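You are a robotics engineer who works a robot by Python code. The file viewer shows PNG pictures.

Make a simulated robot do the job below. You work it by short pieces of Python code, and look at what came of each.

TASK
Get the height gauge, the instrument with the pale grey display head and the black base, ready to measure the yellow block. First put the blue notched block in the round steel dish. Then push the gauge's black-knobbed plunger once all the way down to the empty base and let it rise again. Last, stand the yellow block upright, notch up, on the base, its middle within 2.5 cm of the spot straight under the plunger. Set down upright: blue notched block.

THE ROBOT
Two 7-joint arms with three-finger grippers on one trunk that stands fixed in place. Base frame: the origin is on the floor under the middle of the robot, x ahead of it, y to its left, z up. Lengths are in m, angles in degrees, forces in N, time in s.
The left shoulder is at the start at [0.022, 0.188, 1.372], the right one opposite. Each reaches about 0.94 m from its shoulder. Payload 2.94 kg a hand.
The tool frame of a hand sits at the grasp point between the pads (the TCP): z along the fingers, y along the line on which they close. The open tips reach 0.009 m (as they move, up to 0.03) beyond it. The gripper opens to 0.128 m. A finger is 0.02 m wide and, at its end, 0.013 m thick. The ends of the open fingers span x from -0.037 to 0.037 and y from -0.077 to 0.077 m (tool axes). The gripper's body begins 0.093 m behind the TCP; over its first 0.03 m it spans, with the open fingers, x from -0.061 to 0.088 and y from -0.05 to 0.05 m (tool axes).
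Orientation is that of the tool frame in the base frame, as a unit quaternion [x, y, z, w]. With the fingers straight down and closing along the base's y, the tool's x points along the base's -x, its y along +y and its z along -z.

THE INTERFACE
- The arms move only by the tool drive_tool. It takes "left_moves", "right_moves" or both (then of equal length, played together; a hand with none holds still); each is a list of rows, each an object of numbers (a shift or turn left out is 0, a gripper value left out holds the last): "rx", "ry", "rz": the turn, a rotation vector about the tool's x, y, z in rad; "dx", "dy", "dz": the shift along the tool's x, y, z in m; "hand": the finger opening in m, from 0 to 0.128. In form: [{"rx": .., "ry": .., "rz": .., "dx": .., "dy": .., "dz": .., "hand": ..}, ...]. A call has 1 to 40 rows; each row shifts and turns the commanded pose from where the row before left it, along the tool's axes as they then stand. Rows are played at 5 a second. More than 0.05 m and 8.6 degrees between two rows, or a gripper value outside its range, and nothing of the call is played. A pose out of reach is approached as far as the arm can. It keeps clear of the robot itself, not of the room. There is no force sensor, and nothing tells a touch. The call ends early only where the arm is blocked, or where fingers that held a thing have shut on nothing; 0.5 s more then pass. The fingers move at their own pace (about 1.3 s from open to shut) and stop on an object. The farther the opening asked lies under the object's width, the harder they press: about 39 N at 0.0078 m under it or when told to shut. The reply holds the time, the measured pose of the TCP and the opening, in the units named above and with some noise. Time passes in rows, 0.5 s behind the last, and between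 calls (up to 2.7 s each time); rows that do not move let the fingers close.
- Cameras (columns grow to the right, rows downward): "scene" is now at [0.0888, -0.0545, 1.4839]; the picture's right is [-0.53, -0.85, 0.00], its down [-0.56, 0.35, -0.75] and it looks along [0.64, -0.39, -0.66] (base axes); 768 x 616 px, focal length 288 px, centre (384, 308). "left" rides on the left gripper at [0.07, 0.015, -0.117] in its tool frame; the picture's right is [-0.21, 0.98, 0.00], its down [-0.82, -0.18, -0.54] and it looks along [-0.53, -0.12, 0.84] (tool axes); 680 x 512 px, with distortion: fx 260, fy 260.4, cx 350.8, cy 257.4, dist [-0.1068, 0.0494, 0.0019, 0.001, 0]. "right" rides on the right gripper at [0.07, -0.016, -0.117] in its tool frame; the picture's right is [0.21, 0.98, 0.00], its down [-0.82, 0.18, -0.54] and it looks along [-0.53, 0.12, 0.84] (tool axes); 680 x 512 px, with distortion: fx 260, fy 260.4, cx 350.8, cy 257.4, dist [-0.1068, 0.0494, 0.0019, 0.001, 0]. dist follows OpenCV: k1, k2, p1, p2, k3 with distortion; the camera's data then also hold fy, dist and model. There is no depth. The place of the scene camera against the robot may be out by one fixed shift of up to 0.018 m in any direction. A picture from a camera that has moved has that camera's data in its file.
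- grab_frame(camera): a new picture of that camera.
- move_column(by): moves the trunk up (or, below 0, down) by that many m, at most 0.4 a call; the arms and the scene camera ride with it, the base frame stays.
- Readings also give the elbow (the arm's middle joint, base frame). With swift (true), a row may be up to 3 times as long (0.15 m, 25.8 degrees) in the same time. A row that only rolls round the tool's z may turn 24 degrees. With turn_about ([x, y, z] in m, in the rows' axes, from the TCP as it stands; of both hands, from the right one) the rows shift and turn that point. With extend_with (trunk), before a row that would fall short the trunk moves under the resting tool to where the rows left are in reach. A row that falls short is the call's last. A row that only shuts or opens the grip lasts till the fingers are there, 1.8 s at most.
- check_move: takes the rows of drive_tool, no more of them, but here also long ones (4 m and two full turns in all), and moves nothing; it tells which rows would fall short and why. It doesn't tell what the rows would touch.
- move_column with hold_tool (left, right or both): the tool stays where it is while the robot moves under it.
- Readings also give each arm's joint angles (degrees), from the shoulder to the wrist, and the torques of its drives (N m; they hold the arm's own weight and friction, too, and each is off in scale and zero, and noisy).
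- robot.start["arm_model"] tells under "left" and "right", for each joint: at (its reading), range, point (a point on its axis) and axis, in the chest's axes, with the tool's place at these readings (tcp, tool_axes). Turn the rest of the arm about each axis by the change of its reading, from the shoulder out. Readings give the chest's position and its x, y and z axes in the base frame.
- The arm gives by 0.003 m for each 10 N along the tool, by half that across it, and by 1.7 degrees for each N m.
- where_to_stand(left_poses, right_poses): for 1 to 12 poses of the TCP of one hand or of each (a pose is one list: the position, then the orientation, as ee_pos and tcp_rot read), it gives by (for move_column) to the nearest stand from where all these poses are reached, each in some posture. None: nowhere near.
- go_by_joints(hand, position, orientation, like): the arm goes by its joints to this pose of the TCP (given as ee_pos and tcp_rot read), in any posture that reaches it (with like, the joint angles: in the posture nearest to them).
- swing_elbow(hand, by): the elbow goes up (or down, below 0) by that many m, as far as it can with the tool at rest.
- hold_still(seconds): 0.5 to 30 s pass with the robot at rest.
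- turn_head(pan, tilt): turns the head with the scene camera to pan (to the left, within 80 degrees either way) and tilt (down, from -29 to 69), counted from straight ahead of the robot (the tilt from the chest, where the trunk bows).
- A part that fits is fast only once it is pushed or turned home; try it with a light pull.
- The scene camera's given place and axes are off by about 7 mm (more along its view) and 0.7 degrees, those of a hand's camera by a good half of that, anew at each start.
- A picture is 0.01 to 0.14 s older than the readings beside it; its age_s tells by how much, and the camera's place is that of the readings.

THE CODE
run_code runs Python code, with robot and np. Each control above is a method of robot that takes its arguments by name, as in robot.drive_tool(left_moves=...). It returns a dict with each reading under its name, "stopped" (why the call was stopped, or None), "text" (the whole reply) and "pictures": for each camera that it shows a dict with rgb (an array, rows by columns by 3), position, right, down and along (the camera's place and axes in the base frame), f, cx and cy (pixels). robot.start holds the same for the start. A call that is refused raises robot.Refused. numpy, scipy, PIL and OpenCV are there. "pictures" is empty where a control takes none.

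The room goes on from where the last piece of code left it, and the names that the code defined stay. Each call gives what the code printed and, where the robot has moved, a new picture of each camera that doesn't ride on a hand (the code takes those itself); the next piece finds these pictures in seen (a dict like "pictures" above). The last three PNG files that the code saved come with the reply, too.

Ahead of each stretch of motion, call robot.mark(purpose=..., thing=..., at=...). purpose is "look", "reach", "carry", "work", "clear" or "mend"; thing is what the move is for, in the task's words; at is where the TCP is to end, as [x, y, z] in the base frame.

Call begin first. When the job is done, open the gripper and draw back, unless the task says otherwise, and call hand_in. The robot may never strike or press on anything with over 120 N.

Request:
begin()

```text
The code runs in /workdir/runs/start0.
clock: 0.0
left_ee_pos: [0.4134, -0.0193, 1.5306]
left_tcp_rot: [0.0, 1.0, -0.001, -0.001]
left_grip_width: 0.1279
left_joint angles: [134.9, 45.2, -73.3, 74.9, -51.4, 113.2, -110.5]
left_joint torques: [20.11, 6.1, 7.36, -5.27, 0.01, 0.0, -0.13]
left_elbow: [0.2861, 0.2551, 1.6175]
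right_ee_pos: [0.3391, -0.3527, 1.5442]
right_tcp_rot: [0.0, 1.0, 0.0, 0.001]
right_grip_width: 0.1281
right_joint angles: [144.3, 6.7, 90.0, 89.2, 45.9, 115.2, 100.6]
right_joint torques: [16.3, 3.25, -7.46, -5.49, 0.02, 0.22, -0.06]
right_elbow: [0.2639, -0.0687, 1.6197]
trunk travel left (down, up): [-0.547, 0.0]
chest position: [-0.0169, 0.0007, 1.3419]
chest axes: [[0.993, -0.0002, -0.1179], [0.0002, 1.0, 0.0], [0.1179, 0.0, 0.993]]
head pan, tilt: [-31.8, 41.5]
at 0 s; pictures: scene
```

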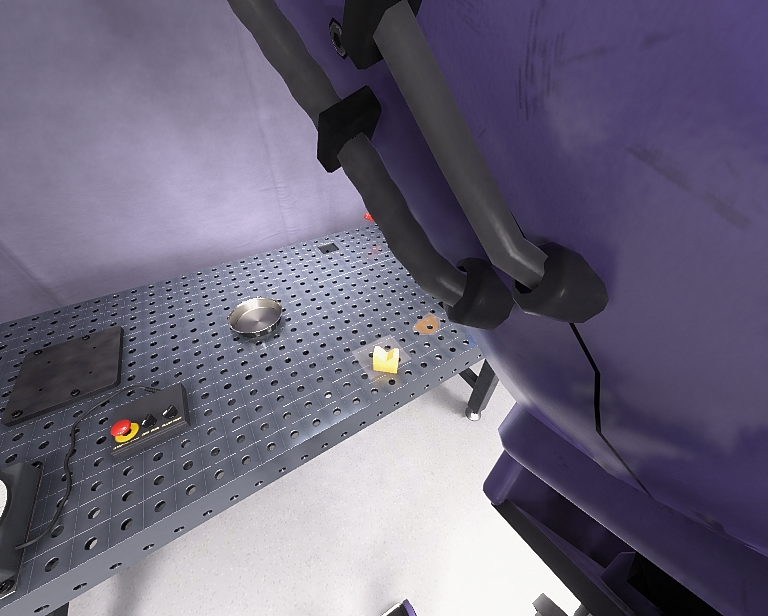

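```python
from PIL import Image
import json
print({k:(v if k not in('pictures',) else None) for k,v in robot.start.items()})
def save(p,name,scale=1):
    im=Image.fromarray(p['rgb'])
    if scale!=1: im=im.resize((int(im.width*scale),int(im.height*scale)),Image.LANCZOS)
    im.save(name)
L0=robot.grab_frame(camera='left'); R0=robot.grab_frame(camera='right')
print(L0.keys())
print({k:v for k,v in L0['pictures']['left'].items() if k!='rgb'})
save(L0['pictures']['left'],'l0.png',1.5); save(R0['pictures']['right'],'r0.png',1.5)
```

```text
{'stopped': None, 'text': 'clock: 0.0\nleft_ee_pos: [0.4134, -0.0193, 1.5306]\nleft_tcp_rot: [0.0, 1.0, -0.001, -0.001]\nleft_grip_width: 0.1279\nleft_joint angles: [134.9, 45.2, -73.3, 74.9, -51.4, 113.2, -110.5]\nleft_joint torques: [20.11, 6.1, 7.36, -5.27, 0.01, 0.0, -0.13]\nleft_elbow: [0.2861, 0.2551, 1.6175]\nright_ee_pos: [0.3391, -0.3527, 1.5442]\nright_tcp_rot: [0.0, 1.0, 0.0, 0.001]\nright_grip_width: 0.1281\nright_joint angles: [144.3, 6.7, 90.0, 89.2, 45.9, 115.2, 100.6]\nright_joint torques: [16.3, 3.25, -7.46, -5.49, 0.02, 0.22, -0.06]\nright_elbow: [0.2639, -0.0687, 1.6197]\ntrunk travel left (down, up): [-0.547, 0.0]\nchest position: [-0.0169, 0.0007, 1.3419]\nchest axes: [[0.993, -0.0002, -0.1179], [0.0002, 1.0, 0.0], [0.1179, 0.0, 0.993]]\nhead pan, tilt: [-31.8, 41.5]', 'clock': 0.0, 'left_ee_pos': [0.4134, -0.0193, 1.5306], 'left_tcp_rot': [0.0, 1.0, -0.001, -0.001], 'left_grip_width': 0.1279, 'left_joint angles': [134.9, 45.2, -73.3, 74.9, -51.4, 113.2, -110.5], 'left_joint torques': [20.11, 6.1, 7.36, -5.27, 0.01, 0.0, -0.13], 'left_elbow': [0.2861, 0.2551, 1.6175], 'right_ee_pos': [0.3391, -0.3527, 1.5442], 'right_tcp_rot': [0.0, 1.0, 0.0, 0.001], 'right_grip_width': 0.1281, 'right_joint angles': [144.3, 6.7, 90.0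, 89.2, 45.9, 115.2, 100.6], 'right_joint torques': [16.3, 3.25, -7.46, -5.49, 0.02, 0.22, -0.06], 'right_elbow': [0.2639, -0.0687, 1.6197], 'trunk travel left (down, up)': [-0.547, 0.0], 'chest position': [-0.0169, 0.0007, 1.3419], 'chest axes': [[0.993, -0.0002, -0.1179], [0.0002, 1.0, 0.0], [0.1179, 0.0, 0.993]], 'head pan, tilt': [-31.8, 41.5], 'pictures': None, 'arm_model': {'left': {'at': [134.91, 45.21, -73.32, 74.93, -51.42, 113.19, -110.54], 'range': [[-66.0, 170.0], [-23.0, 147.0], [-147.0, 147.0], [2.0, 144.0], [-164.0, 164.0], [-115.0, 115.0], [-172.0, 172.0]], 'point': [[0.02, 0.1256, 0.0], [0.0353, 0.1877, 0.0351], [0.1036, 0.2166, 0.1153], [0.2665, 0.2539, 0.3101], [0.314, 0.1773, 0.3765], [0.3767, -0.0192, 0.4748], [0.3832, -0.0193, 0.4202]], 'axis': [[0.0, -0.9553, -0.2955], [-0.706, -0.2093, 0.6766], [-0.6252, -0.2646, -0.7342], [0.7718, -0.0697, -0.6321], [-0.2746, 0.86, -0.4302], [0.9297, 0.3517, 0.1096], [-0.1176, 0.0012, 0.9931]], 'slides': [False, False, False, False, False, False, False], 'tcp': [0.4047, -0.0195, 0.2385], 'tool_axes': [[-0.9931, -0.0009, -0.1176], [-0.0008, 1.0, -0.0013], [0.1176, -0.0012, -0.9931]]}, 'right': {'at': [144.27, 6.7, 90.01, 89.18, 45.88, 115.16, 100.57], 'range': [[-66.0, 170.0], [-23.0, 147.0], [-147.0, 147.0], [2.0, 144.0], [-164.0, 164.0], [-115.0, 115.0], [-172.0, 172.0]], 'point': [[0.02, -0.1257, 0.0], [0.0326, -0.1871, 0.0373], [0.0953, -0.1423, 0.1147], [0.2449, -0.0659, 0.3088], [0.2752, -0.1484, 0.3783], [0.3014, -0.3517, 0.4792], [0.3078, -0.3517, 0.4246]], 'axis': [[0.0, -0.9553, 0.2955], [0.8118, -0.1726, -0.5579], [0.5742, 0.4097, 0.7088], [0.8118, -0.1724, -0.5579], [0.1146, -0.8898, 0.4417], [0.9762, 0.1833, 0.116], [0.118, 0.0001, -0.993]], 'slides': [False, False, False, False, False, False, False],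 'tcp': [0.3294, -0.3517, 0.2429], 'tool_axes': [[-0.993, 0.0002, -0.118], [0.0001, 1.0, 0.0002], [0.118, 0.0001, -0.993]]}}}
dict_keys(['stopped', 'text', 'taken', 'pictures'])
{'position': array([ 0.3424, -0.0044,  1.6483]), 'right': array([ 0.2135,  0.977 , -0.0014]), 'down': array([ 0.8219, -0.1789,  0.5407]), 'along': array([ 0.5281, -0.1166, -0.8411]), 'f': 260.0, 'cx': 350.8, 'cy': 257.4, 'fy': 260.4, 'dist': array([-0.1068,  0.0494,  0.0019,  0.001 ,  0.    ]), 'model': 'radial', 'age_s': 0.112}
at 0 s; pictures: l0.png, r0.png
```

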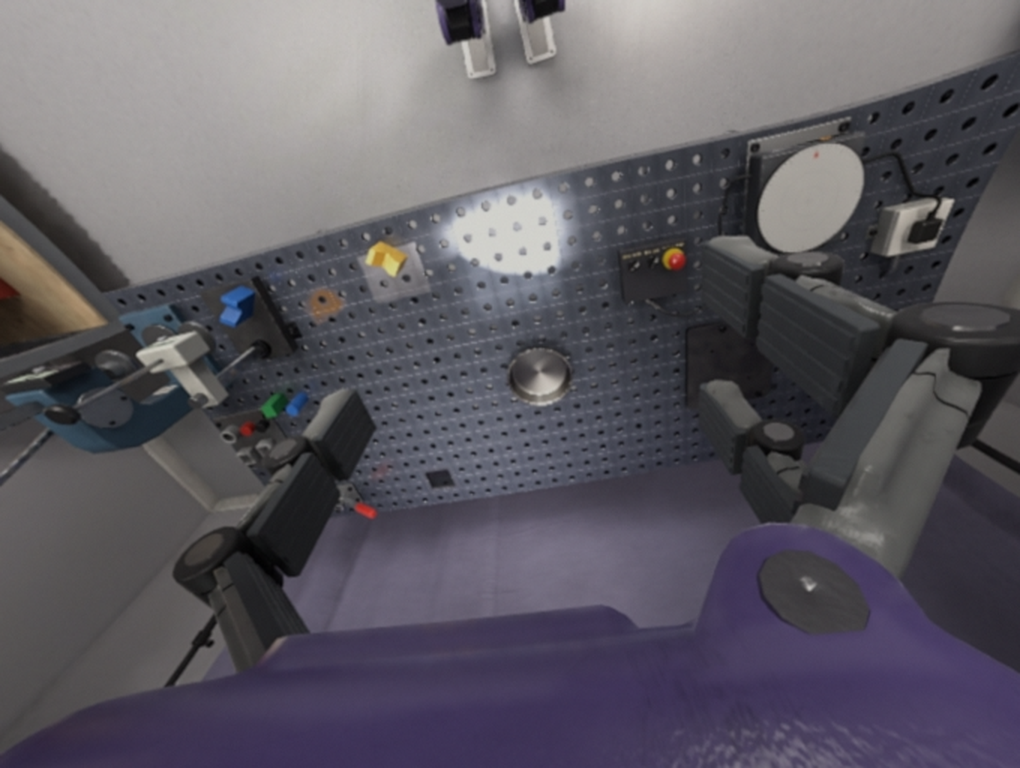

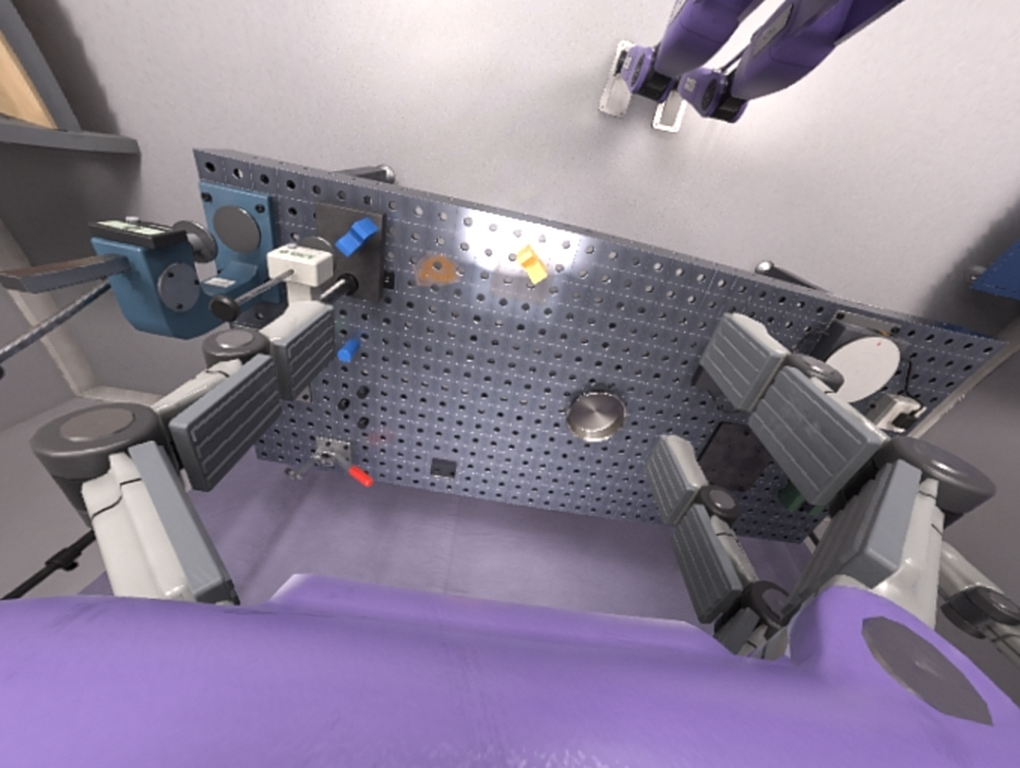

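```python
import cv2
from scipy.spatial.transform import Rotation as Rot
from PIL import ImageDraw
def ray(p,u,v):
    if 'dist' in p and p.get('dist') is not None:
        K=np.array([[p['f'],0,p['cx']],[0,p.get('fy',p['f']),p['cy']],[0,0,1.]])
        x,y=cv2.undistortPointsIter(np.array([[[u,v]]],float),K,np.array(p['dist']),None,None,(3,100,1e-9))[0,0]
    else:
        x,y=(u-p['cx'])/p['f'],(v-p['cy'])/p['f']
    d=np.array(p['right'])*x+np.array(p['down'])*y+np.array(p['along'])
    return np.array(p['position'],float),d/np.linalg.norm(d)
def proj(p,X):
    X=np.atleast_2d(X)-np.array(p['position'])
    c=np.stack([X@np.array(p['right']),X@np.array(p['down']),X@np.array(p['along'])],1)
    x,y=c[:,0]/c[:,2],c[:,1]/c[:,2]
    if p.get('dist') is not None:
        k1,k2,p1,p2,k3=p['dist']; r2=x*x+y*y; s=1+k1*r2+k2*r2*r2+k3*r2**3
        x,y=x*s+2*p1*x*y+p2*(r2+2*x*x),y*s+p1*(r2+2*y*y)+2*p2*x*y
    return np.stack([p['cx']+p['f']*x,p['cy']+p.get('fy',p['f'])*y],1)
def tri(*obs):
    A=np.zeros((3,3));b=np.zeros(3);rs=[ray(*o) for o in obs]
    for o,d in rs:
        M=np.eye(3)-np.outer(d,d);A+=M;b+=M@o
    X=np.linalg.solve(A,b)
    return X.round(4),[round(float(np.linalg.norm(np.cross(X-o,d))),4) for o,d in rs]
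def onz(p,u,v,z):
    o,d=ray(p,u,v); return (o+d*(z-o[2])/d[2]).round(4)
def crop(p,box,name,s=6,step=10,pts=None,gain=1.0):
    x0,y0,x1,y1=box
    a=p['rgb']
    if gain!=1: a=(255*(a/255.)**(1/gain)).astype(np.uint8)
    im=Image.fromarray(a).crop(box).resize(((x1-x0)*s,(y1-y0)*s),Image.BICUBIC)
    d=ImageDraw.Draw(im)
    for x in range((x0//step+1)*step,x1,step):
        X=(x-x0+.5)*s; d.line([X,0,X,7],fill='red'); d.text((X-8,8),str(x),fill='red')
    for y in range((y0//step+1)*step,y1,step):
        Y=(y-y0+.5)*s; d.line([0,Y,7,Y],fill='red'); d.text((9,Y-5),str(y),fill='red')
    if pts is not None:
        for u,v in pts:
            X,Y=(u-x0+.5)*s,(v-y0+.5)*s; d.ellipse([X-2,Y-2,X+2,Y+2],outline='lime')
    im.save(name)
l0=L0['pictures']['left'];r0=R0['pictures']['right'];s0=robot.start['pictures']['scene']
crop(l0,(10,140,290,330),'a.png',4,20,gain=1.4);crop(r0,(120,110,400,300),'b.png',4,20,gain=1.2)
print('yellow',tri((l0,257,172),(r0,354,176),(s0,386,359)))
print('dish',tri((l0,360,250),(r0,398,277),(s0,255,315)))
print('blue',tri((l0,158,203),(r0,238,157)))
print('knob',tri((l0,41,276),(r0,149,206)))
```

```text
yellow (array([ 0.4727, -0.3094,  0.9003]), [0.0047, 0.0064, 0.0097])
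dish (array([ 0.7886, -0.0699,  0.9162]), [0.0072, 0.0115, 0.0151])
blue (array([ 0.48  , -0.6501,  0.9119]), [0.0003, 0.0003])
knob (array([ 0.5032, -0.6869,  1.2444]), [0.0005, 0.0005])
at 0 s; pictures: a.png, b.png
```

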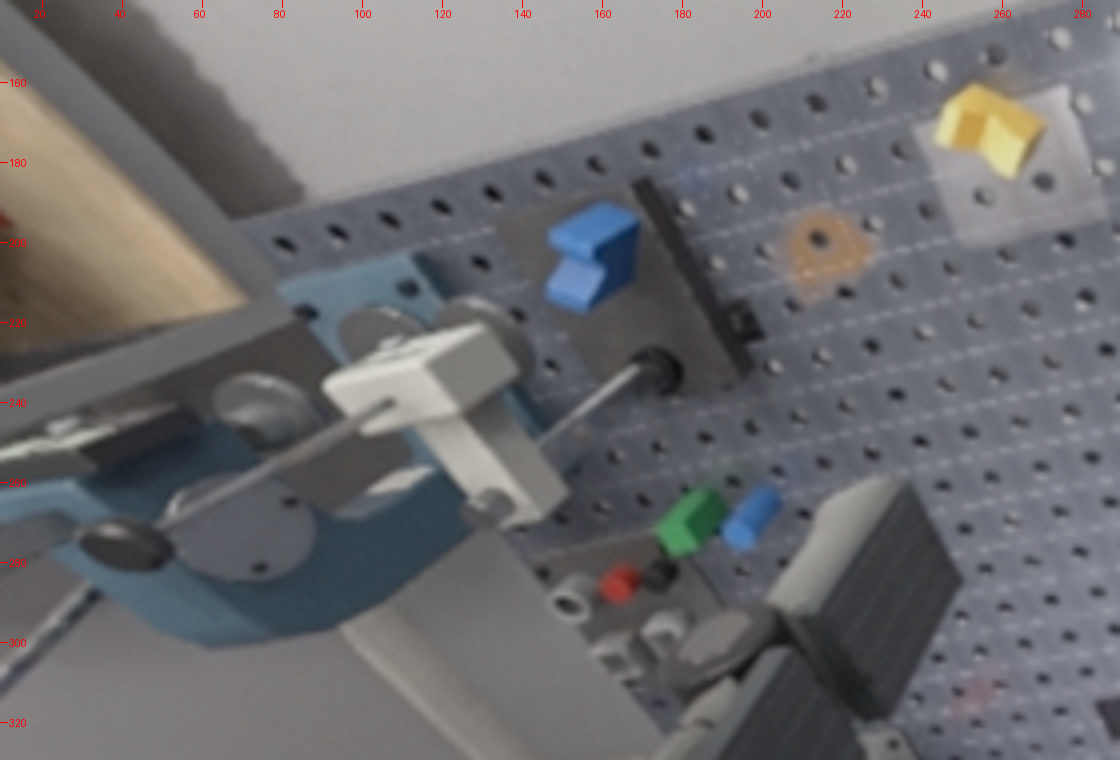

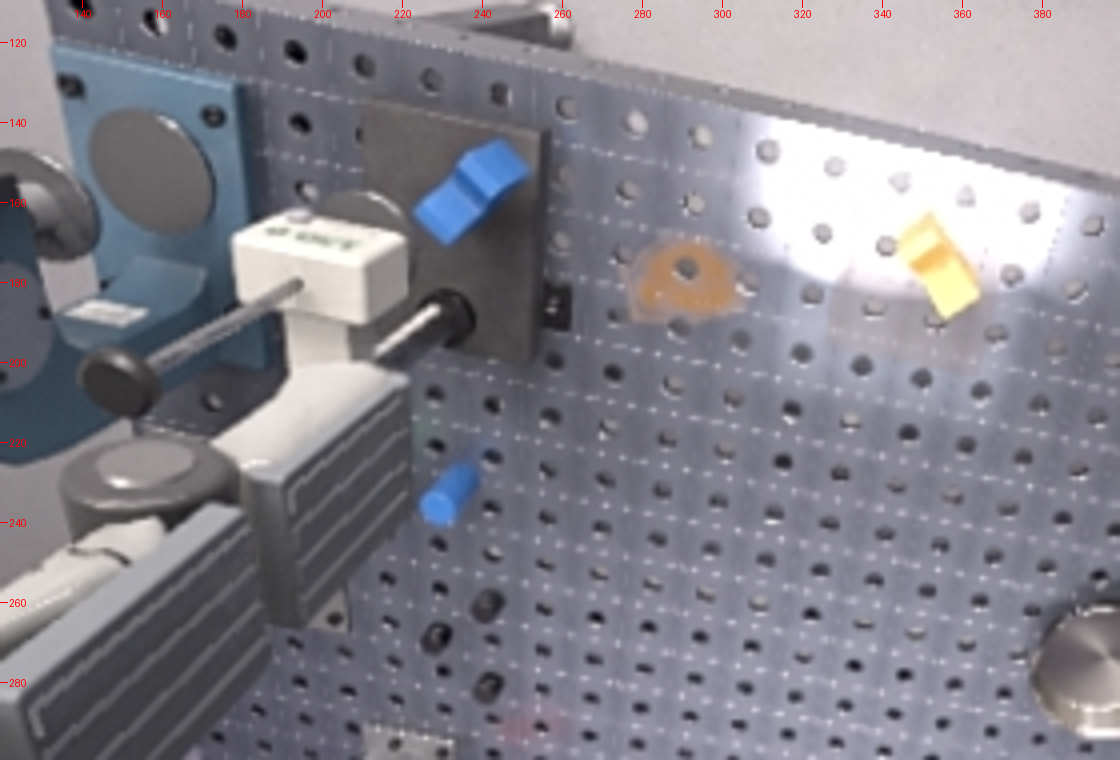

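```python
crop(l0,(80,170,210,280),'a.png',8,10,gain=1.4);crop(r0,(140,120,270,220),'b.png',8,10,gain=1.2)
crop(s0,(210,280,450,400),'c.png',5,10)
```

```text
at 0 s; pictures: a.png, b.png, c.png
```

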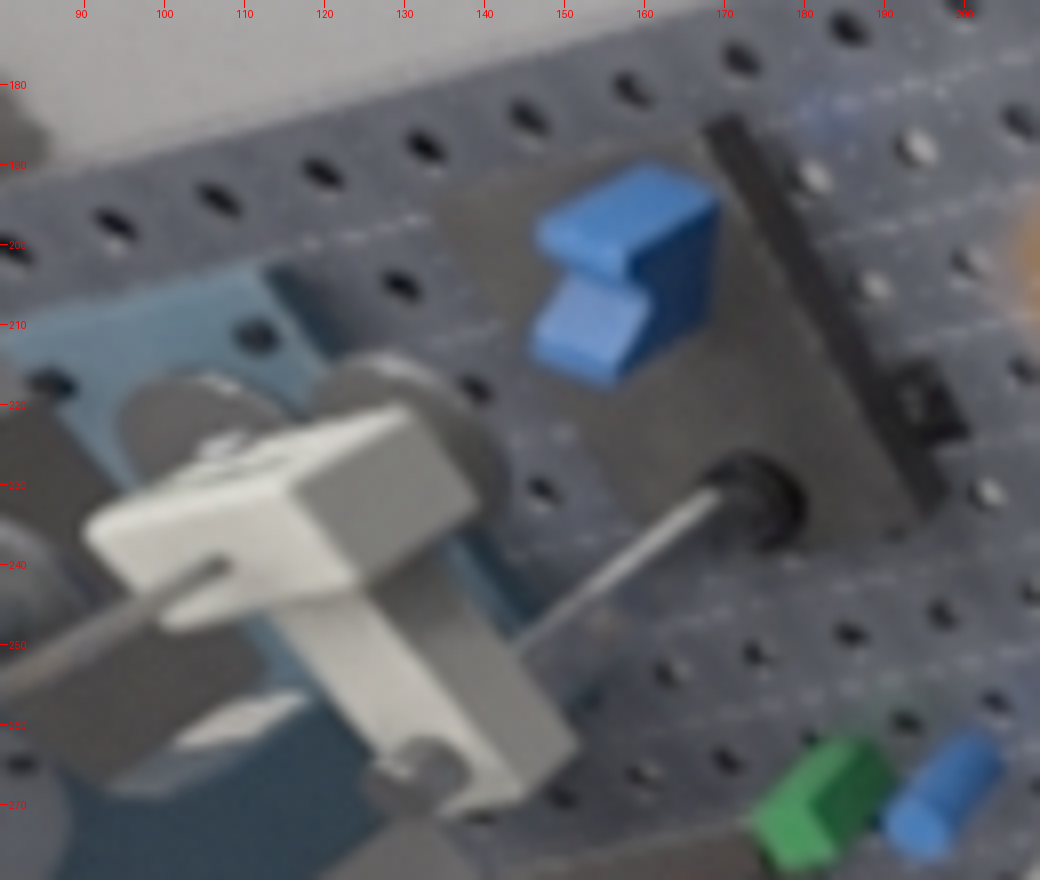

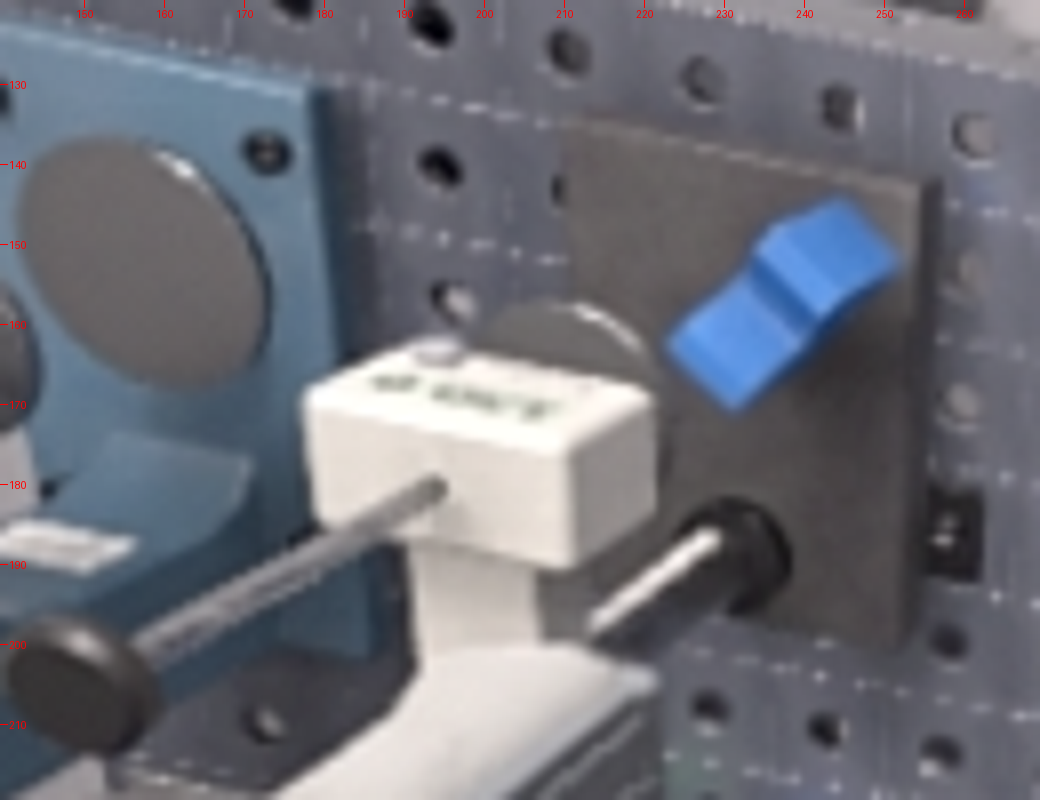

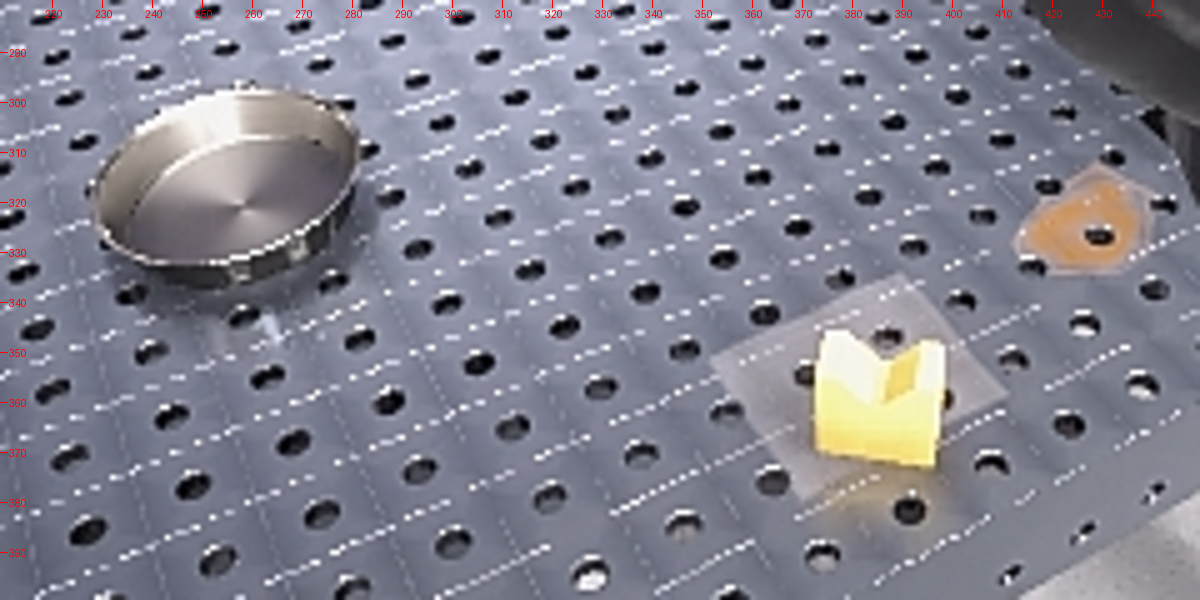

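```python
print(tri((l0,214.2,199),(r0,291,176.5)),tri((l0,214.2,199),(r0,291,176.5),(s0,429.3,326.8)))
def ortho(p,z,xr=(0.3,1.1),yr=(-1.0,0.3),res=0.001):
    xs=np.arange(xr[1],xr[0],-res);ys=np.arange(yr[1],yr[0],-res)
    X,Y=np.meshgrid(xs,ys,indexing='ij')
    uv=proj(p,np.stack([X.ravel(),Y.ravel(),np.full(X.size,z)],1)).reshape(X.shape+(2,)).astype(np.float32)
    return cv2.remap(p['rgb'],uv[...,0],uv[...,1],cv2.INTER_CUBIC)
def save_ortho(p,z,name,xr=(0.3,1.1),yr=(-1.0,0.3),res=0.001,step=0.1,gain=1):
    a=ortho(p,z,xr,yr,res)
    if gain!=1: a=(255*(a/255.)**(1/gain)).astype(np.uint8)
    im=Image.fromarray(a);d=ImageDraw.Draw(im)
    for x in np.arange(np.ceil(xr[0]/step)*step,xr[1],step):
        Y=(xr[1]-x)/res;d.line([0,Y,10,Y],fill='red');d.text((12,Y-5),'%.2f'%x,fill='red')
    for y in np.arange(np.ceil(yr[0]/step)*step,yr[1],step):
        X=(yr[1]-y)/res;d.line([X,0,X,10],fill='red');d.text((X-12,12),'%.2f'%y,fill='red')
    im.save(name)
for p,n in((l0,'a.png'),(r0,'b.png'),(s0,'c.png')): save_ortho(p,0.87,n)
```

```text
(array([ 0.5254, -0.5054,  0.8504]), [0.0007, 0.0007]) (array([ 0.5245, -0.4949,  0.8703]), [0.0045, 0.0087, 0.0108])
at 0 s; pictures: a.png, b.png, c.png
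```

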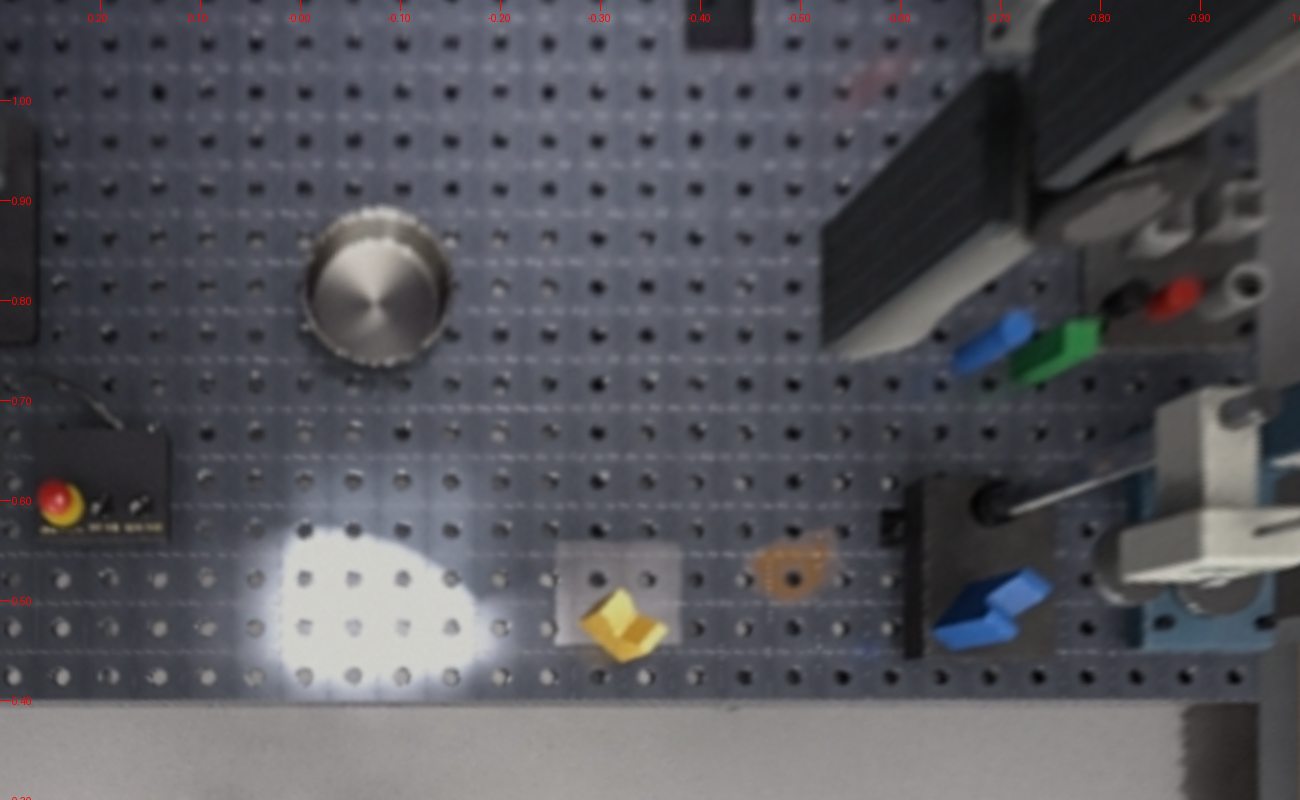

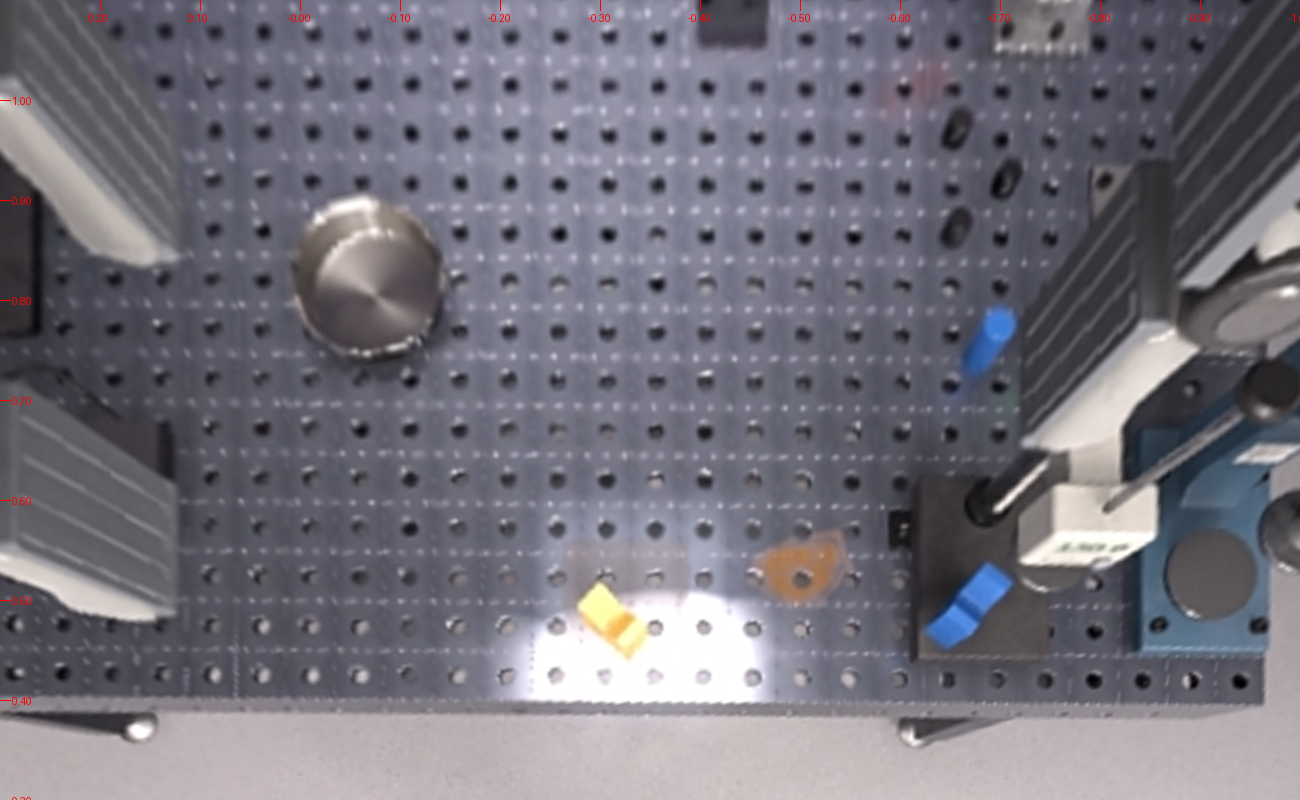

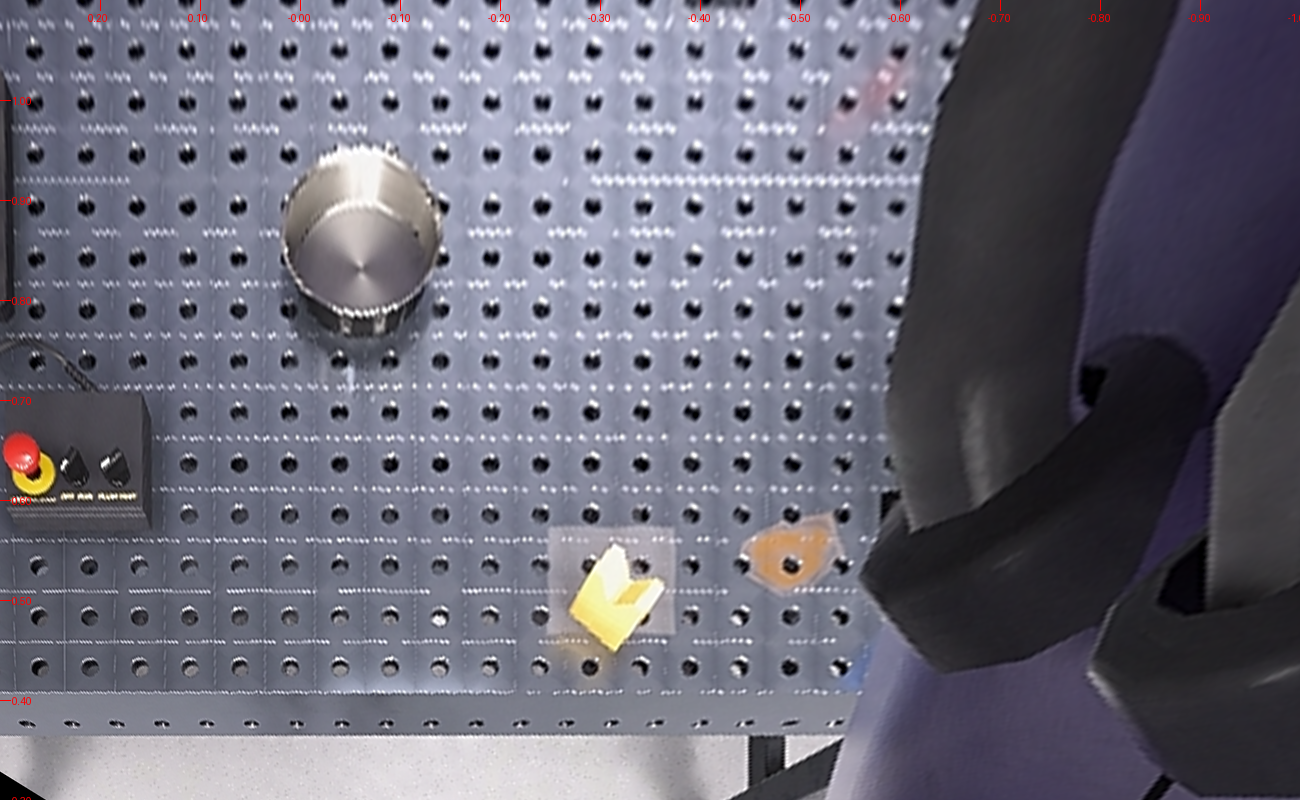

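```python
from scipy.optimize import least_squares
from scipy import ndimage as ndi
def find_holes(p,z,xr,yr,thr=0.55,res=0.001):
    a=ortho(p,z,xr,yr,res).astype(np.float32); g=a.mean(2)
    med=cv2.medianBlur(g.astype(np.uint8),41).astype(np.float32)
    dd=np.clip(np.abs(g-med)/(med+5),0,0.35)
    r=14; yy,xx=np.mgrid[-r:r+1,-r:r+1]; T=cv2.GaussianBlur((np.hypot(xx,yy)<=8).astype(np.float32),(0,0),1.0)
    m=cv2.matchTemplate(dd.astype(np.float32),T,cv2.TM_CCOEFF_NORMED)
    amp=cv2.matchTemplate(dd.astype(np.float32),T/T.sum(),cv2.TM_CCORR)
    pk=(m==ndi.maximum_filter(m,25))&(m>thr)&(amp>0.17)
    I,J=np.nonzero(pk)
    return np.stack([xr[1]-(I+r)*res,yr[1]-(J+r)*res,np.full(len(I),z)],1),m[I,J]
def assign(P,anchor,pitch):
    # grow homography from the anchor hole (index 0,0)
    ij=(P[:,:2]-anchor)/pitch
    for rad in (2.5,4,6,9,14,30):
        k=np.round(ij); ok=(np.abs(ij-k).max(1)<(0.15 if rad<5 else 0.07))&(np.hypot(*k.T)<rad)
        H,_=cv2.findHomography(P[ok,:2],k[ok])
        ij=cv2.perspectiveTransform(P[None,:,:2],H)[0]
    k=np.round(ij); ok=np.abs(ij-k).max(1)<0.05
    return ok,k
OBS=[]
for cam,p,anc,pit in(('left',l0,(0.522,-0.493),0.049),('right',r0,(0.521,-0.502),0.049),('scene',s0,(0.535,-0.492),0.051)):
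    P,sc=find_holes(p,0.87,(0.4,1.1),(-1,0.3),0.75)
    ok,k=assign(P,np.array(anc),pit)
    print(cam,len(P),ok.sum())
    OBS.append((cam,p,proj(p,P[ok]),k[ok]))
CAMS=['left','right','scene']
def corr(p,c):
    M=np.stack([p['right'],p['down'],p['along']],1); U,_,Vt=np.linalg.svd(M); M=U@Vt
    M2=M@Rot.from_rotvec(c[3:]).as_matrix()
    q=dict(p);q['position']=np.array(p['position'])+M@c[:3];q['right'],q['down'],q['along']=M2.T
    return q
def gridpts(g,k):
    c,s=np.cos(g[3]),np.sin(g[3])
    return np.stack([g[0]+g[4]*(c*k[:,0]-s*k[:,1]),g[1]+g[4]*(s*k[:,0]+c*k[:,1]),np.full(len(k),g[2])],1)
def bundle(pitch_sd=1e-5):
    n=len(OBS)
    def f(x):
        g=x[:5];r=[[(g[4]-0.05)/pitch_sd]]
        for i,c in enumerate(CAMS):
            v=x[5+6*i:11+6*i]
            r.append(v[:3]/(0.012 if c=='scene' else 0.003));r.append(v[3:]/np.radians(0.6 if c=='scene' else 0.3))
        for j,(cam,p,uv,k) in enumerate(OBS):
            i=CAMS.index(cam);e=x[23+6*j:29+6*j]
            r.append(e[:3]/0.0005);r.append(e[3:]/np.radians(0.1))
            r.append(((proj(corr(p,x[5+6*i:11+6*i]+e),gridpts(g,k))-uv)/0.6).ravel())
        return np.concatenate(r)
    x0=np.r_[0.525,-0.505,0.853,0,0.05,np.zeros(18+6*n)]
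    s=least_squares(f,x0,loss='soft_l1',f_scale=2,x_scale=0.001)
    sd=np.sqrt(np.diag(np.linalg.inv(s.jac.T@s.jac)))
    print('grid',s.x[:5].round(4),'sd',sd[:5].round(4),'rms px',0.6*np.sqrt(np.mean(s.fun**2)))
    C={c:s.x[5+6*i:11+6*i] for i,c in enumerate(CAMS)}
    for c in CAMS: print(c,C[c][:3].round(4),np.degrees(C[c][3:]).round(2))
    return s.x[:5],C,[corr(p,C[cam]+s.x[23+6*j:29+6*j]) for j,(cam,p,uv,k) in enumerate(OBS)]
bundle(0.002)
G,C,(l0c,r0c,s0c)=bundle()
```

```text
left 221 182
right 225 190
scene 189 181
grid [ 0.5266 -0.51    0.8425 -0.0033  0.0506] sd [0.0037 0.0045 0.0096 0.0038 0.0006] rms px 0.23818097573773692
left [-0.0002  0.0009 -0.0021] [-0.04  0.03  0.2 ]
right [ 0.0007 -0.0001  0.0014] [ 0.22 -0.17 -0.3 ]
scene [0.0126 0.0096 0.0143] [-0.59  0.42 -0.21]
grid [ 0.5237 -0.5058  0.8527 -0.0033  0.05  ] sd [0.0026 0.0026 0.0023 0.0038 0.    ] rms px 0.2389946657170504
left [-0.0021  0.0009 -0.0021] [-0.04  0.02  0.2 ]
right [0.0026 0.0004 0.002 ] [ 0.22 -0.15 -0.29]
scene [0.0123 0.0059 0.015 ] [-0.59  0.42 -0.2 ]
at 0 s; pictures: none, as the robot has not moved
```

```python
print('rod in head',tri((l0c,107,240),(r0c,194,180.5)))
print('knob',tri((l0c,41,276),(r0c,149,205)))
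print('head top front left',tri((l0c,115.5,230),(r0c,210.5,176)))
print('head top front right',tri((l0c,90,235.5),(r0c,177.5,168.5)))
print('head top back left',tri((l0c,124.5,242.5),(r0c,211,190.5)))
print('head bottom front left',tri((l0c,130.5,220),(r0c,221.3,169)))
print('base top front left',tri((l0c,167.3,185.6),(r0c,254.5,142)))
print('base top front right',tri((l0c,133,195),(r0c,210,134)))
print('base top back left',tri((l0c,194.5,234.5),(r0c,252,200.5)))
print('button',tri((l0c,107.5,225),(r0c,194,163)))
print('col foot',tri((l0c,172.5,232.5),(r0c,231,189)))
print('blue far top a',tri((l0c,145.8,213),(r0c,223,163)))
print('blue far top b',tri((l0c,156,217.5),(r0c,231,170.7)))
print('blue near top a',tri((l0c,146.5,198.5),(r0c,235,149)))
print('blue near bottom a',tri((l0c,161,190),(r0c,244.5,144)))
print('blue near bottom b',tri((l0c,169.8,194.5),(r0c,252,152)))
print('dish centre',tri((s0c,258.3,321),(l0c,360,248),(r0c,397,274)))
crop(l0,(0,190,130,320),'a.png',7,10,gain=1.4);crop(r0,(0,120,180,260),'b.png',6,10,gain=1.2)
ims=[]
for p,b in((l0,(237,152,277,192)),(r0,(334,156,374,196)),(s0,(366,339,406,379))):
    crop(p,b,'t.png',10,5);ims.append(np.array(Image.open('t.png')))
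Image.fromarray(np.hstack(ims)).save('c.png')
import os;os.remove('t.png')
```

```text
rod in head (array([ 0.499 , -0.6798,  1.0996]), [0.0005, 0.0005])
knob (array([ 0.499 , -0.6815,  1.2496]), [0.0006, 0.0006])
head top front left (array([ 0.4814, -0.6427,  1.096 ]), [0.0005, 0.0005])
head top front right (array([ 0.4795, -0.7168,  1.0963]), [0.0002, 0.0002])
head top back left (array([ 0.5164, -0.6433,  1.0968]), [0.0006, 0.0006])
head bottom front left (array([ 0.4785, -0.6411,  1.0436]), [0.0007, 0.0007])
base top front left (array([ 0.4394, -0.618 ,  0.8758]), [0.0016, 0.0016])
base top front right (array([ 0.4401, -0.7454,  0.8787]), [0.0005, 0.0005])
base top back left (array([ 0.615 , -0.6156,  0.8851]), [0.0002, 0.0002])
button (array([ 0.474 , -0.7018,  1.0534]), [0.0001, 0.0001])
col foot (array([ 0.5854, -0.6779,  0.8975]), [0.0001, 0.0001])
blue far top a (array([ 0.492 , -0.678 ,  0.9484]), [0.0018, 0.0018])
blue far top b (array([ 0.512 , -0.658 ,  0.9447]), [0.0002, 0.0002])
blue near top a (array([ 0.4503, -0.6456,  0.9485]), [0.0003, 0.0003])
blue near bottom a (array([ 0.4484, -0.6457,  0.8777]), [0.0001, 0.0001])
blue near bottom b (array([ 0.4667, -0.6219,  0.8821]), [0.001, 0.001])
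dish centre (array([ 0.8023, -0.0756,  0.8651]), [0.0033, 0.0019, 0.0023])
at 0 s; pictures: a.png, b.png, c.png
```

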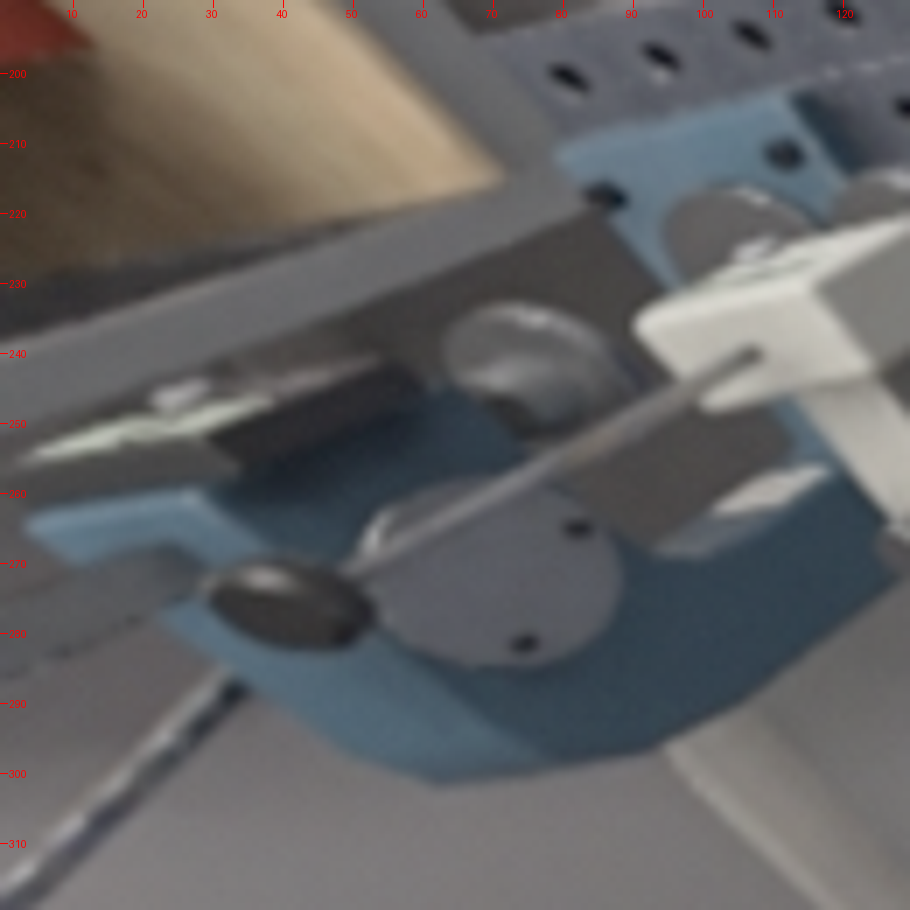

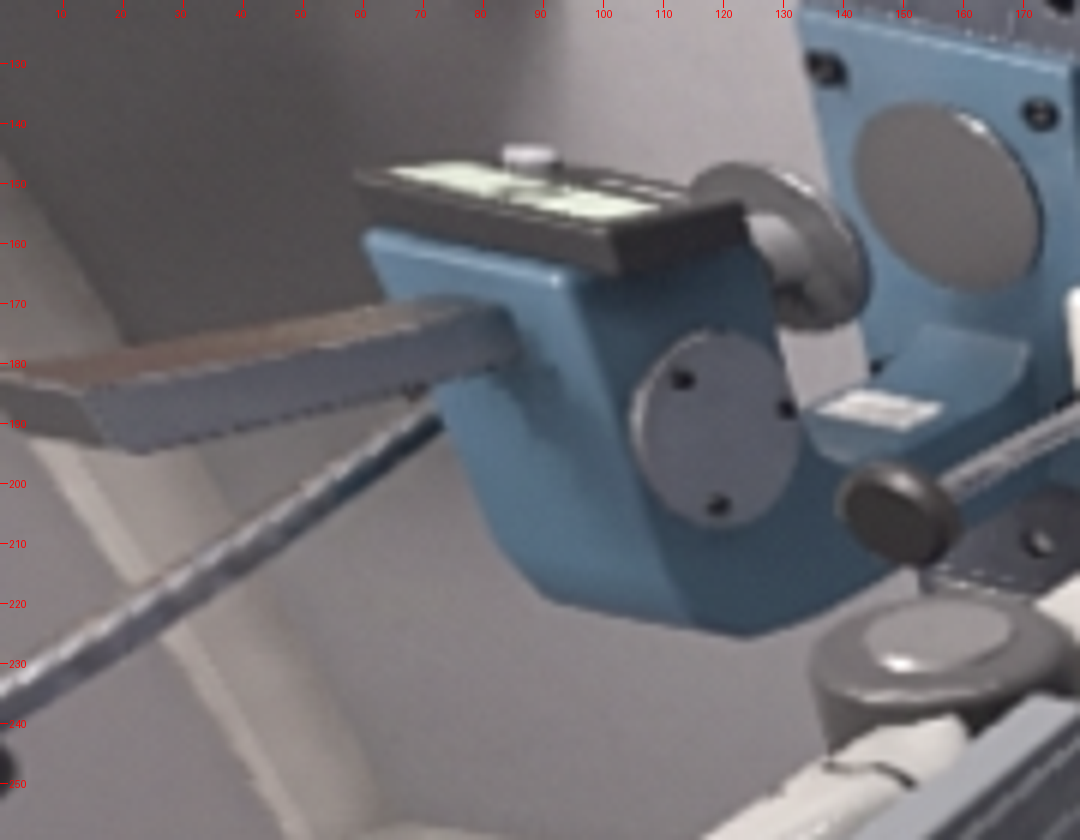

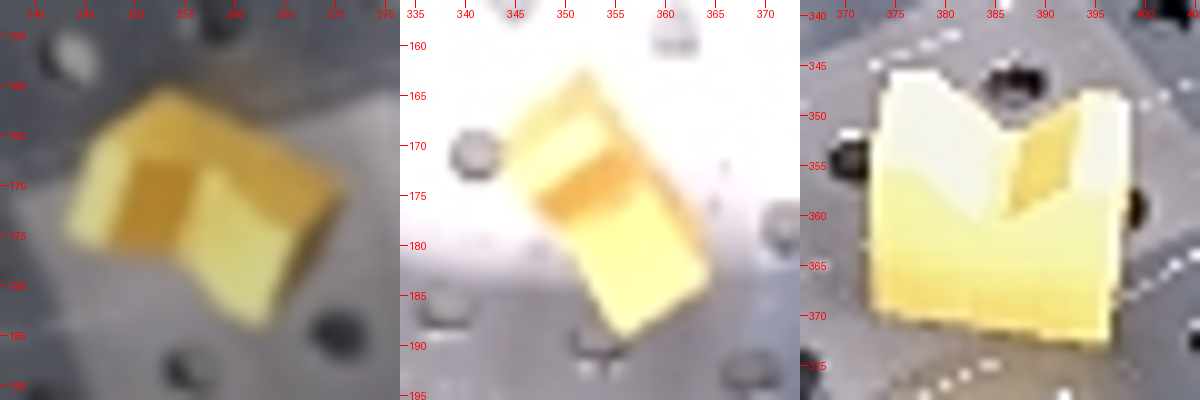

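```python
def bpt(b,s):
    x,y,z,yaw,L,W,H=b;c,sn=np.cos(yaw),np.sin(yaw)
    return np.array([x+c*s[0]*L/2-sn*s[1]*W/2,y+sn*s[0]*L/2+c*s[1]*W/2,z+s[2]*H])
def fitblock(obs,b0,zsd=0.001,dims=None):
    def f(b):
        r=[[(b[2]-b0[2])/zsd]]+[(proj(p,bpt(b,s))[0]-uv)/0.5 for p,s,uv in obs]
        if dims is not None: r.append((b[4:]-dims)/0.001)
        return np.concatenate(r)
    s=least_squares(f,b0,x_scale=0.01);b=s.x
    print(b[:3].round(4),np.degrees(b[3]).round(1),b[4:].round(4),'res',(s.fun*0.5).round(1));return b
Y=fitblock([(s0c,(1,1,0),(372.5,369.7)),(s0c,(-1,1,0),(396.6,373)),(s0c,(1,1,1),(372.3,354.5)),(s0c,(-1,1,1),(398.5,357)),(s0c,(1,-1,1),(374.5,345.5)),(s0c,(-1,-1,1),(398,347.7)),
(l0c,(-1,1,0),(253,160)),(l0c,(1,1,0),(271,170)),(l0c,(-1,1,1),(246,165.7)),(l0c,(-1,-1,1),(242.7,175.5)),(l0c,(1,-1,1),(262.8,184.8)),(l0c,(1,1,1),(265.8,175)),
(r0c,(-1,1,0),(352,162.3)),(r0c,(-1,-1,1),(343.3,171)),(r0c,(1,-1,1),(356,189.5)),(r0c,(1,1,1),(364.7,183))],np.array([0.47,-0.31,0.8527,0.9,0.06,0.03,0.045]))
B=fitblock([(l0c,(1,-1,1),(145.6,213)),(r0c,(1,-1,1),(222.7,163)),(l0c,(1,1,1),(156,217.7)),(r0c,(1,1,1),(231,170.9)),(l0c,(-1,-1,1),(146.5,197.5)),(r0c,(-1,-1,1),(235.5,148.5)),(l0c,(-1,-1,0),(161,189.7)),(r0c,(-1,-1,0),(244.5,144)),(l0c,(-1,1,0),(169.8,194.5)),(r0c,(-1,1,0),(252.3,152)),(l0c,(1,1,0),(168,209.7)),(l0c,(-1,1,1),(157.7,202))],np.array([0.48,-0.65,0.878,-0.7,0.06,0.03,0.07]))
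print('press head top front left',tri((l0c,28,260),(r0c,94,165)))
print('press head top front right',tri((l0c,3,264),(r0c,60,158)))
print('press display top left front',tri((l0c,29,252),(r0c,101,158)))
print('press display bottom left front',tri((l0c,55,240),(r0c,122,153)))
print('press button',tri((l0c,25,246),(r0c,88,145)))
print('press foot',tri((l0c,76,242),(r0c,129,160)))
print('press base fl',tri((l0c,112,202),(r0c,178,131)))
print('cover screw',tri((l0c,74.5,281.5),(r0c,119,203.5)))
# platen overlay
def circ(c,r,n=40): t=np.linspace(0,2*np.pi,n,endpoint=False);return np.stack([c[0]+r*np.cos(t),c[1]+r*np.sin(t),np.full(n,c[2])],1)
def fitcirc(obs,c0,fixxy=False):
    def f(x):
        r=[np.hypot(*(ray(p,u,v)[0]+ray(p,u,v)[1]*(x[2]-ray(p,u,v)[0][2])/ray(p,u,v)[1][2]-x[:3])[:2])-x[3] for p,u,v in obs]
        if fixxy: r+=[x[0]-c0[0],x[1]-c0[1]]
        return np.array(r)*1000
    s=least_squares(f,c0);print(s.x.round(4),s.fun.round(1));return s.x
fitcirc([(l0c,118.5,219),(l0c,121,214.7),(l0c,127,213.3),(l0c,134,216),(l0c,140,222),(l0c,143,230),(r0c,199.5,161),(r0c,204,157.7),(r0c,210,157),(r0c,216,159),(r0c,221,164)],[0.499,-0.68,1.02,0.03],True)
fitcirc([(s0c,228,320),(s0c,233,309.5),(s0c,245,300.5),(s0c,260,297),(s0c,275,300),(s0c,282,309),(s0c,277,321),(s0c,263,330),(s0c,247,333),(s0c,234,329.5),(l0c,339.5,250),(l0c,381,249),(l0c,360,231.5),(l0c,360,270),(r0c,378,276),(r0c,417,278),(r0c,398,294.5)],[0.8,-0.075,0.88,0.07])
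print(onz(s0c,258.3,321,0.856))
ims=[]
for p,b in((l0,(335,225,385,275)),(r0,(372,250,422,300))):
    crop(p,b,'t.png',10,5);ims.append(np.array(Image.open('t.png')))
Image.fromarray(np.hstack(ims)).save('c.png');os.remove('t.png')
```

```text
[ 0.4708 -0.3171  0.8524] 49.6 [0.0614 0.0299 0.0617] res [-0.1  0.2 -0.2 -0.2 -0.5 -0.  -0.2 -1.2  0.4 -0.1 -0.4  0.7  0.2 -0.4
  0.4  0.7 -0.5 -0.5 -0.5 -0.1 -0.8 -0.1 -0.7  0.2 -0.1 -0.4 -0.8 -0.1
  1.7 -0.  -0.2 -0.4  0.3]
[ 0.4804 -0.652   0.8787] -39.1 [0.0574 0.03   0.0664] res [ 0.3  0.3  0.8 -0.3 -0.7 -0.1 -0.  -0.2 -0.2  0.4 -0.  -0.  -0.3 -0.1
  0.5 -0.1  0.1  0.6 -0.4 -0.1  0.4  0.6 -0.4 -0.4 -0.4]
press head top front left (array([ 0.4997, -0.8762,  1.1236]), [0.0012, 0.0012])
press head top front right (array([ 0.4988, -0.9339,  1.1251]), [0.0003, 0.0003])
press display top left front (array([ 0.4826, -0.8616,  1.1185]), [0.0007, 0.0007])
press display bottom left front (array([ 0.4817, -0.8638,  1.0596]), [0.0008, 0.0008])
press button (array([ 0.4752, -0.9149,  1.08  ]), [0.0012, 0.0012])
press foot (array([ 0.5154, -0.8984,  1.0008]), [0.0022, 0.0022])
press base fl (array([ 0.449 , -0.8429,  0.8679]), [0.0026, 0.0026])
cover screw (array([ 0.5949, -0.8713,  1.0974]), [0.0006, 0.0006])
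[ 0.4975 -0.6805  1.014   0.0335] [-0.5  0.4  1.8  0.8 -1.5 -0.2  0.4 -0.5 -0.5  0.2 -0.5 -1.5 -0.5]
[ 0.8041 -0.0768  0.8909  0.0753] [-2.7 -2.4  2.2  1.6 -0.5  1.1  2.8  2.6  0.8 -2.4 -5.6 -2.   2.9  0.9
 -3.5 -0.1  4.4]
[ 0.8098 -0.0783  0.856 ]
at 0 s; pictures: c.png
```

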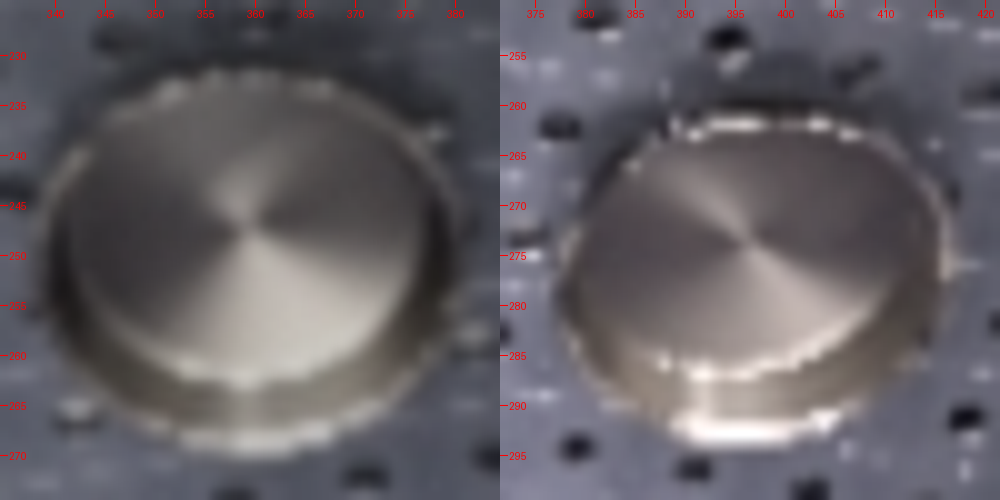

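```python
print('dish',tri((s0c,258.3,321),(l0c,359.3,247.5),(r0c,396.3,273.6)))
crop(l0,(440,140,680,400),'a.png',4,10,gain=1.6);crop(r0,(410,190,680,450),'b.png',4,10,gain=1.1)
ims=[]
for p,b,g in((l0,(100,240,270,460),1.7),(r0,(10,180,240,400),1.1)):
    crop(p,b,'t.png',3,20,gain=g);ims.append(np.array(Image.open('t.png')))
Image.fromarray(np.hstack(ims)).save('c.png');os.remove('t.png')
```

```text
dish (array([ 0.8014, -0.0772,  0.8644]), [0.0014, 0.0007, 0.0011])
at 0 s; pictures: a.png, b.png, c.png
```

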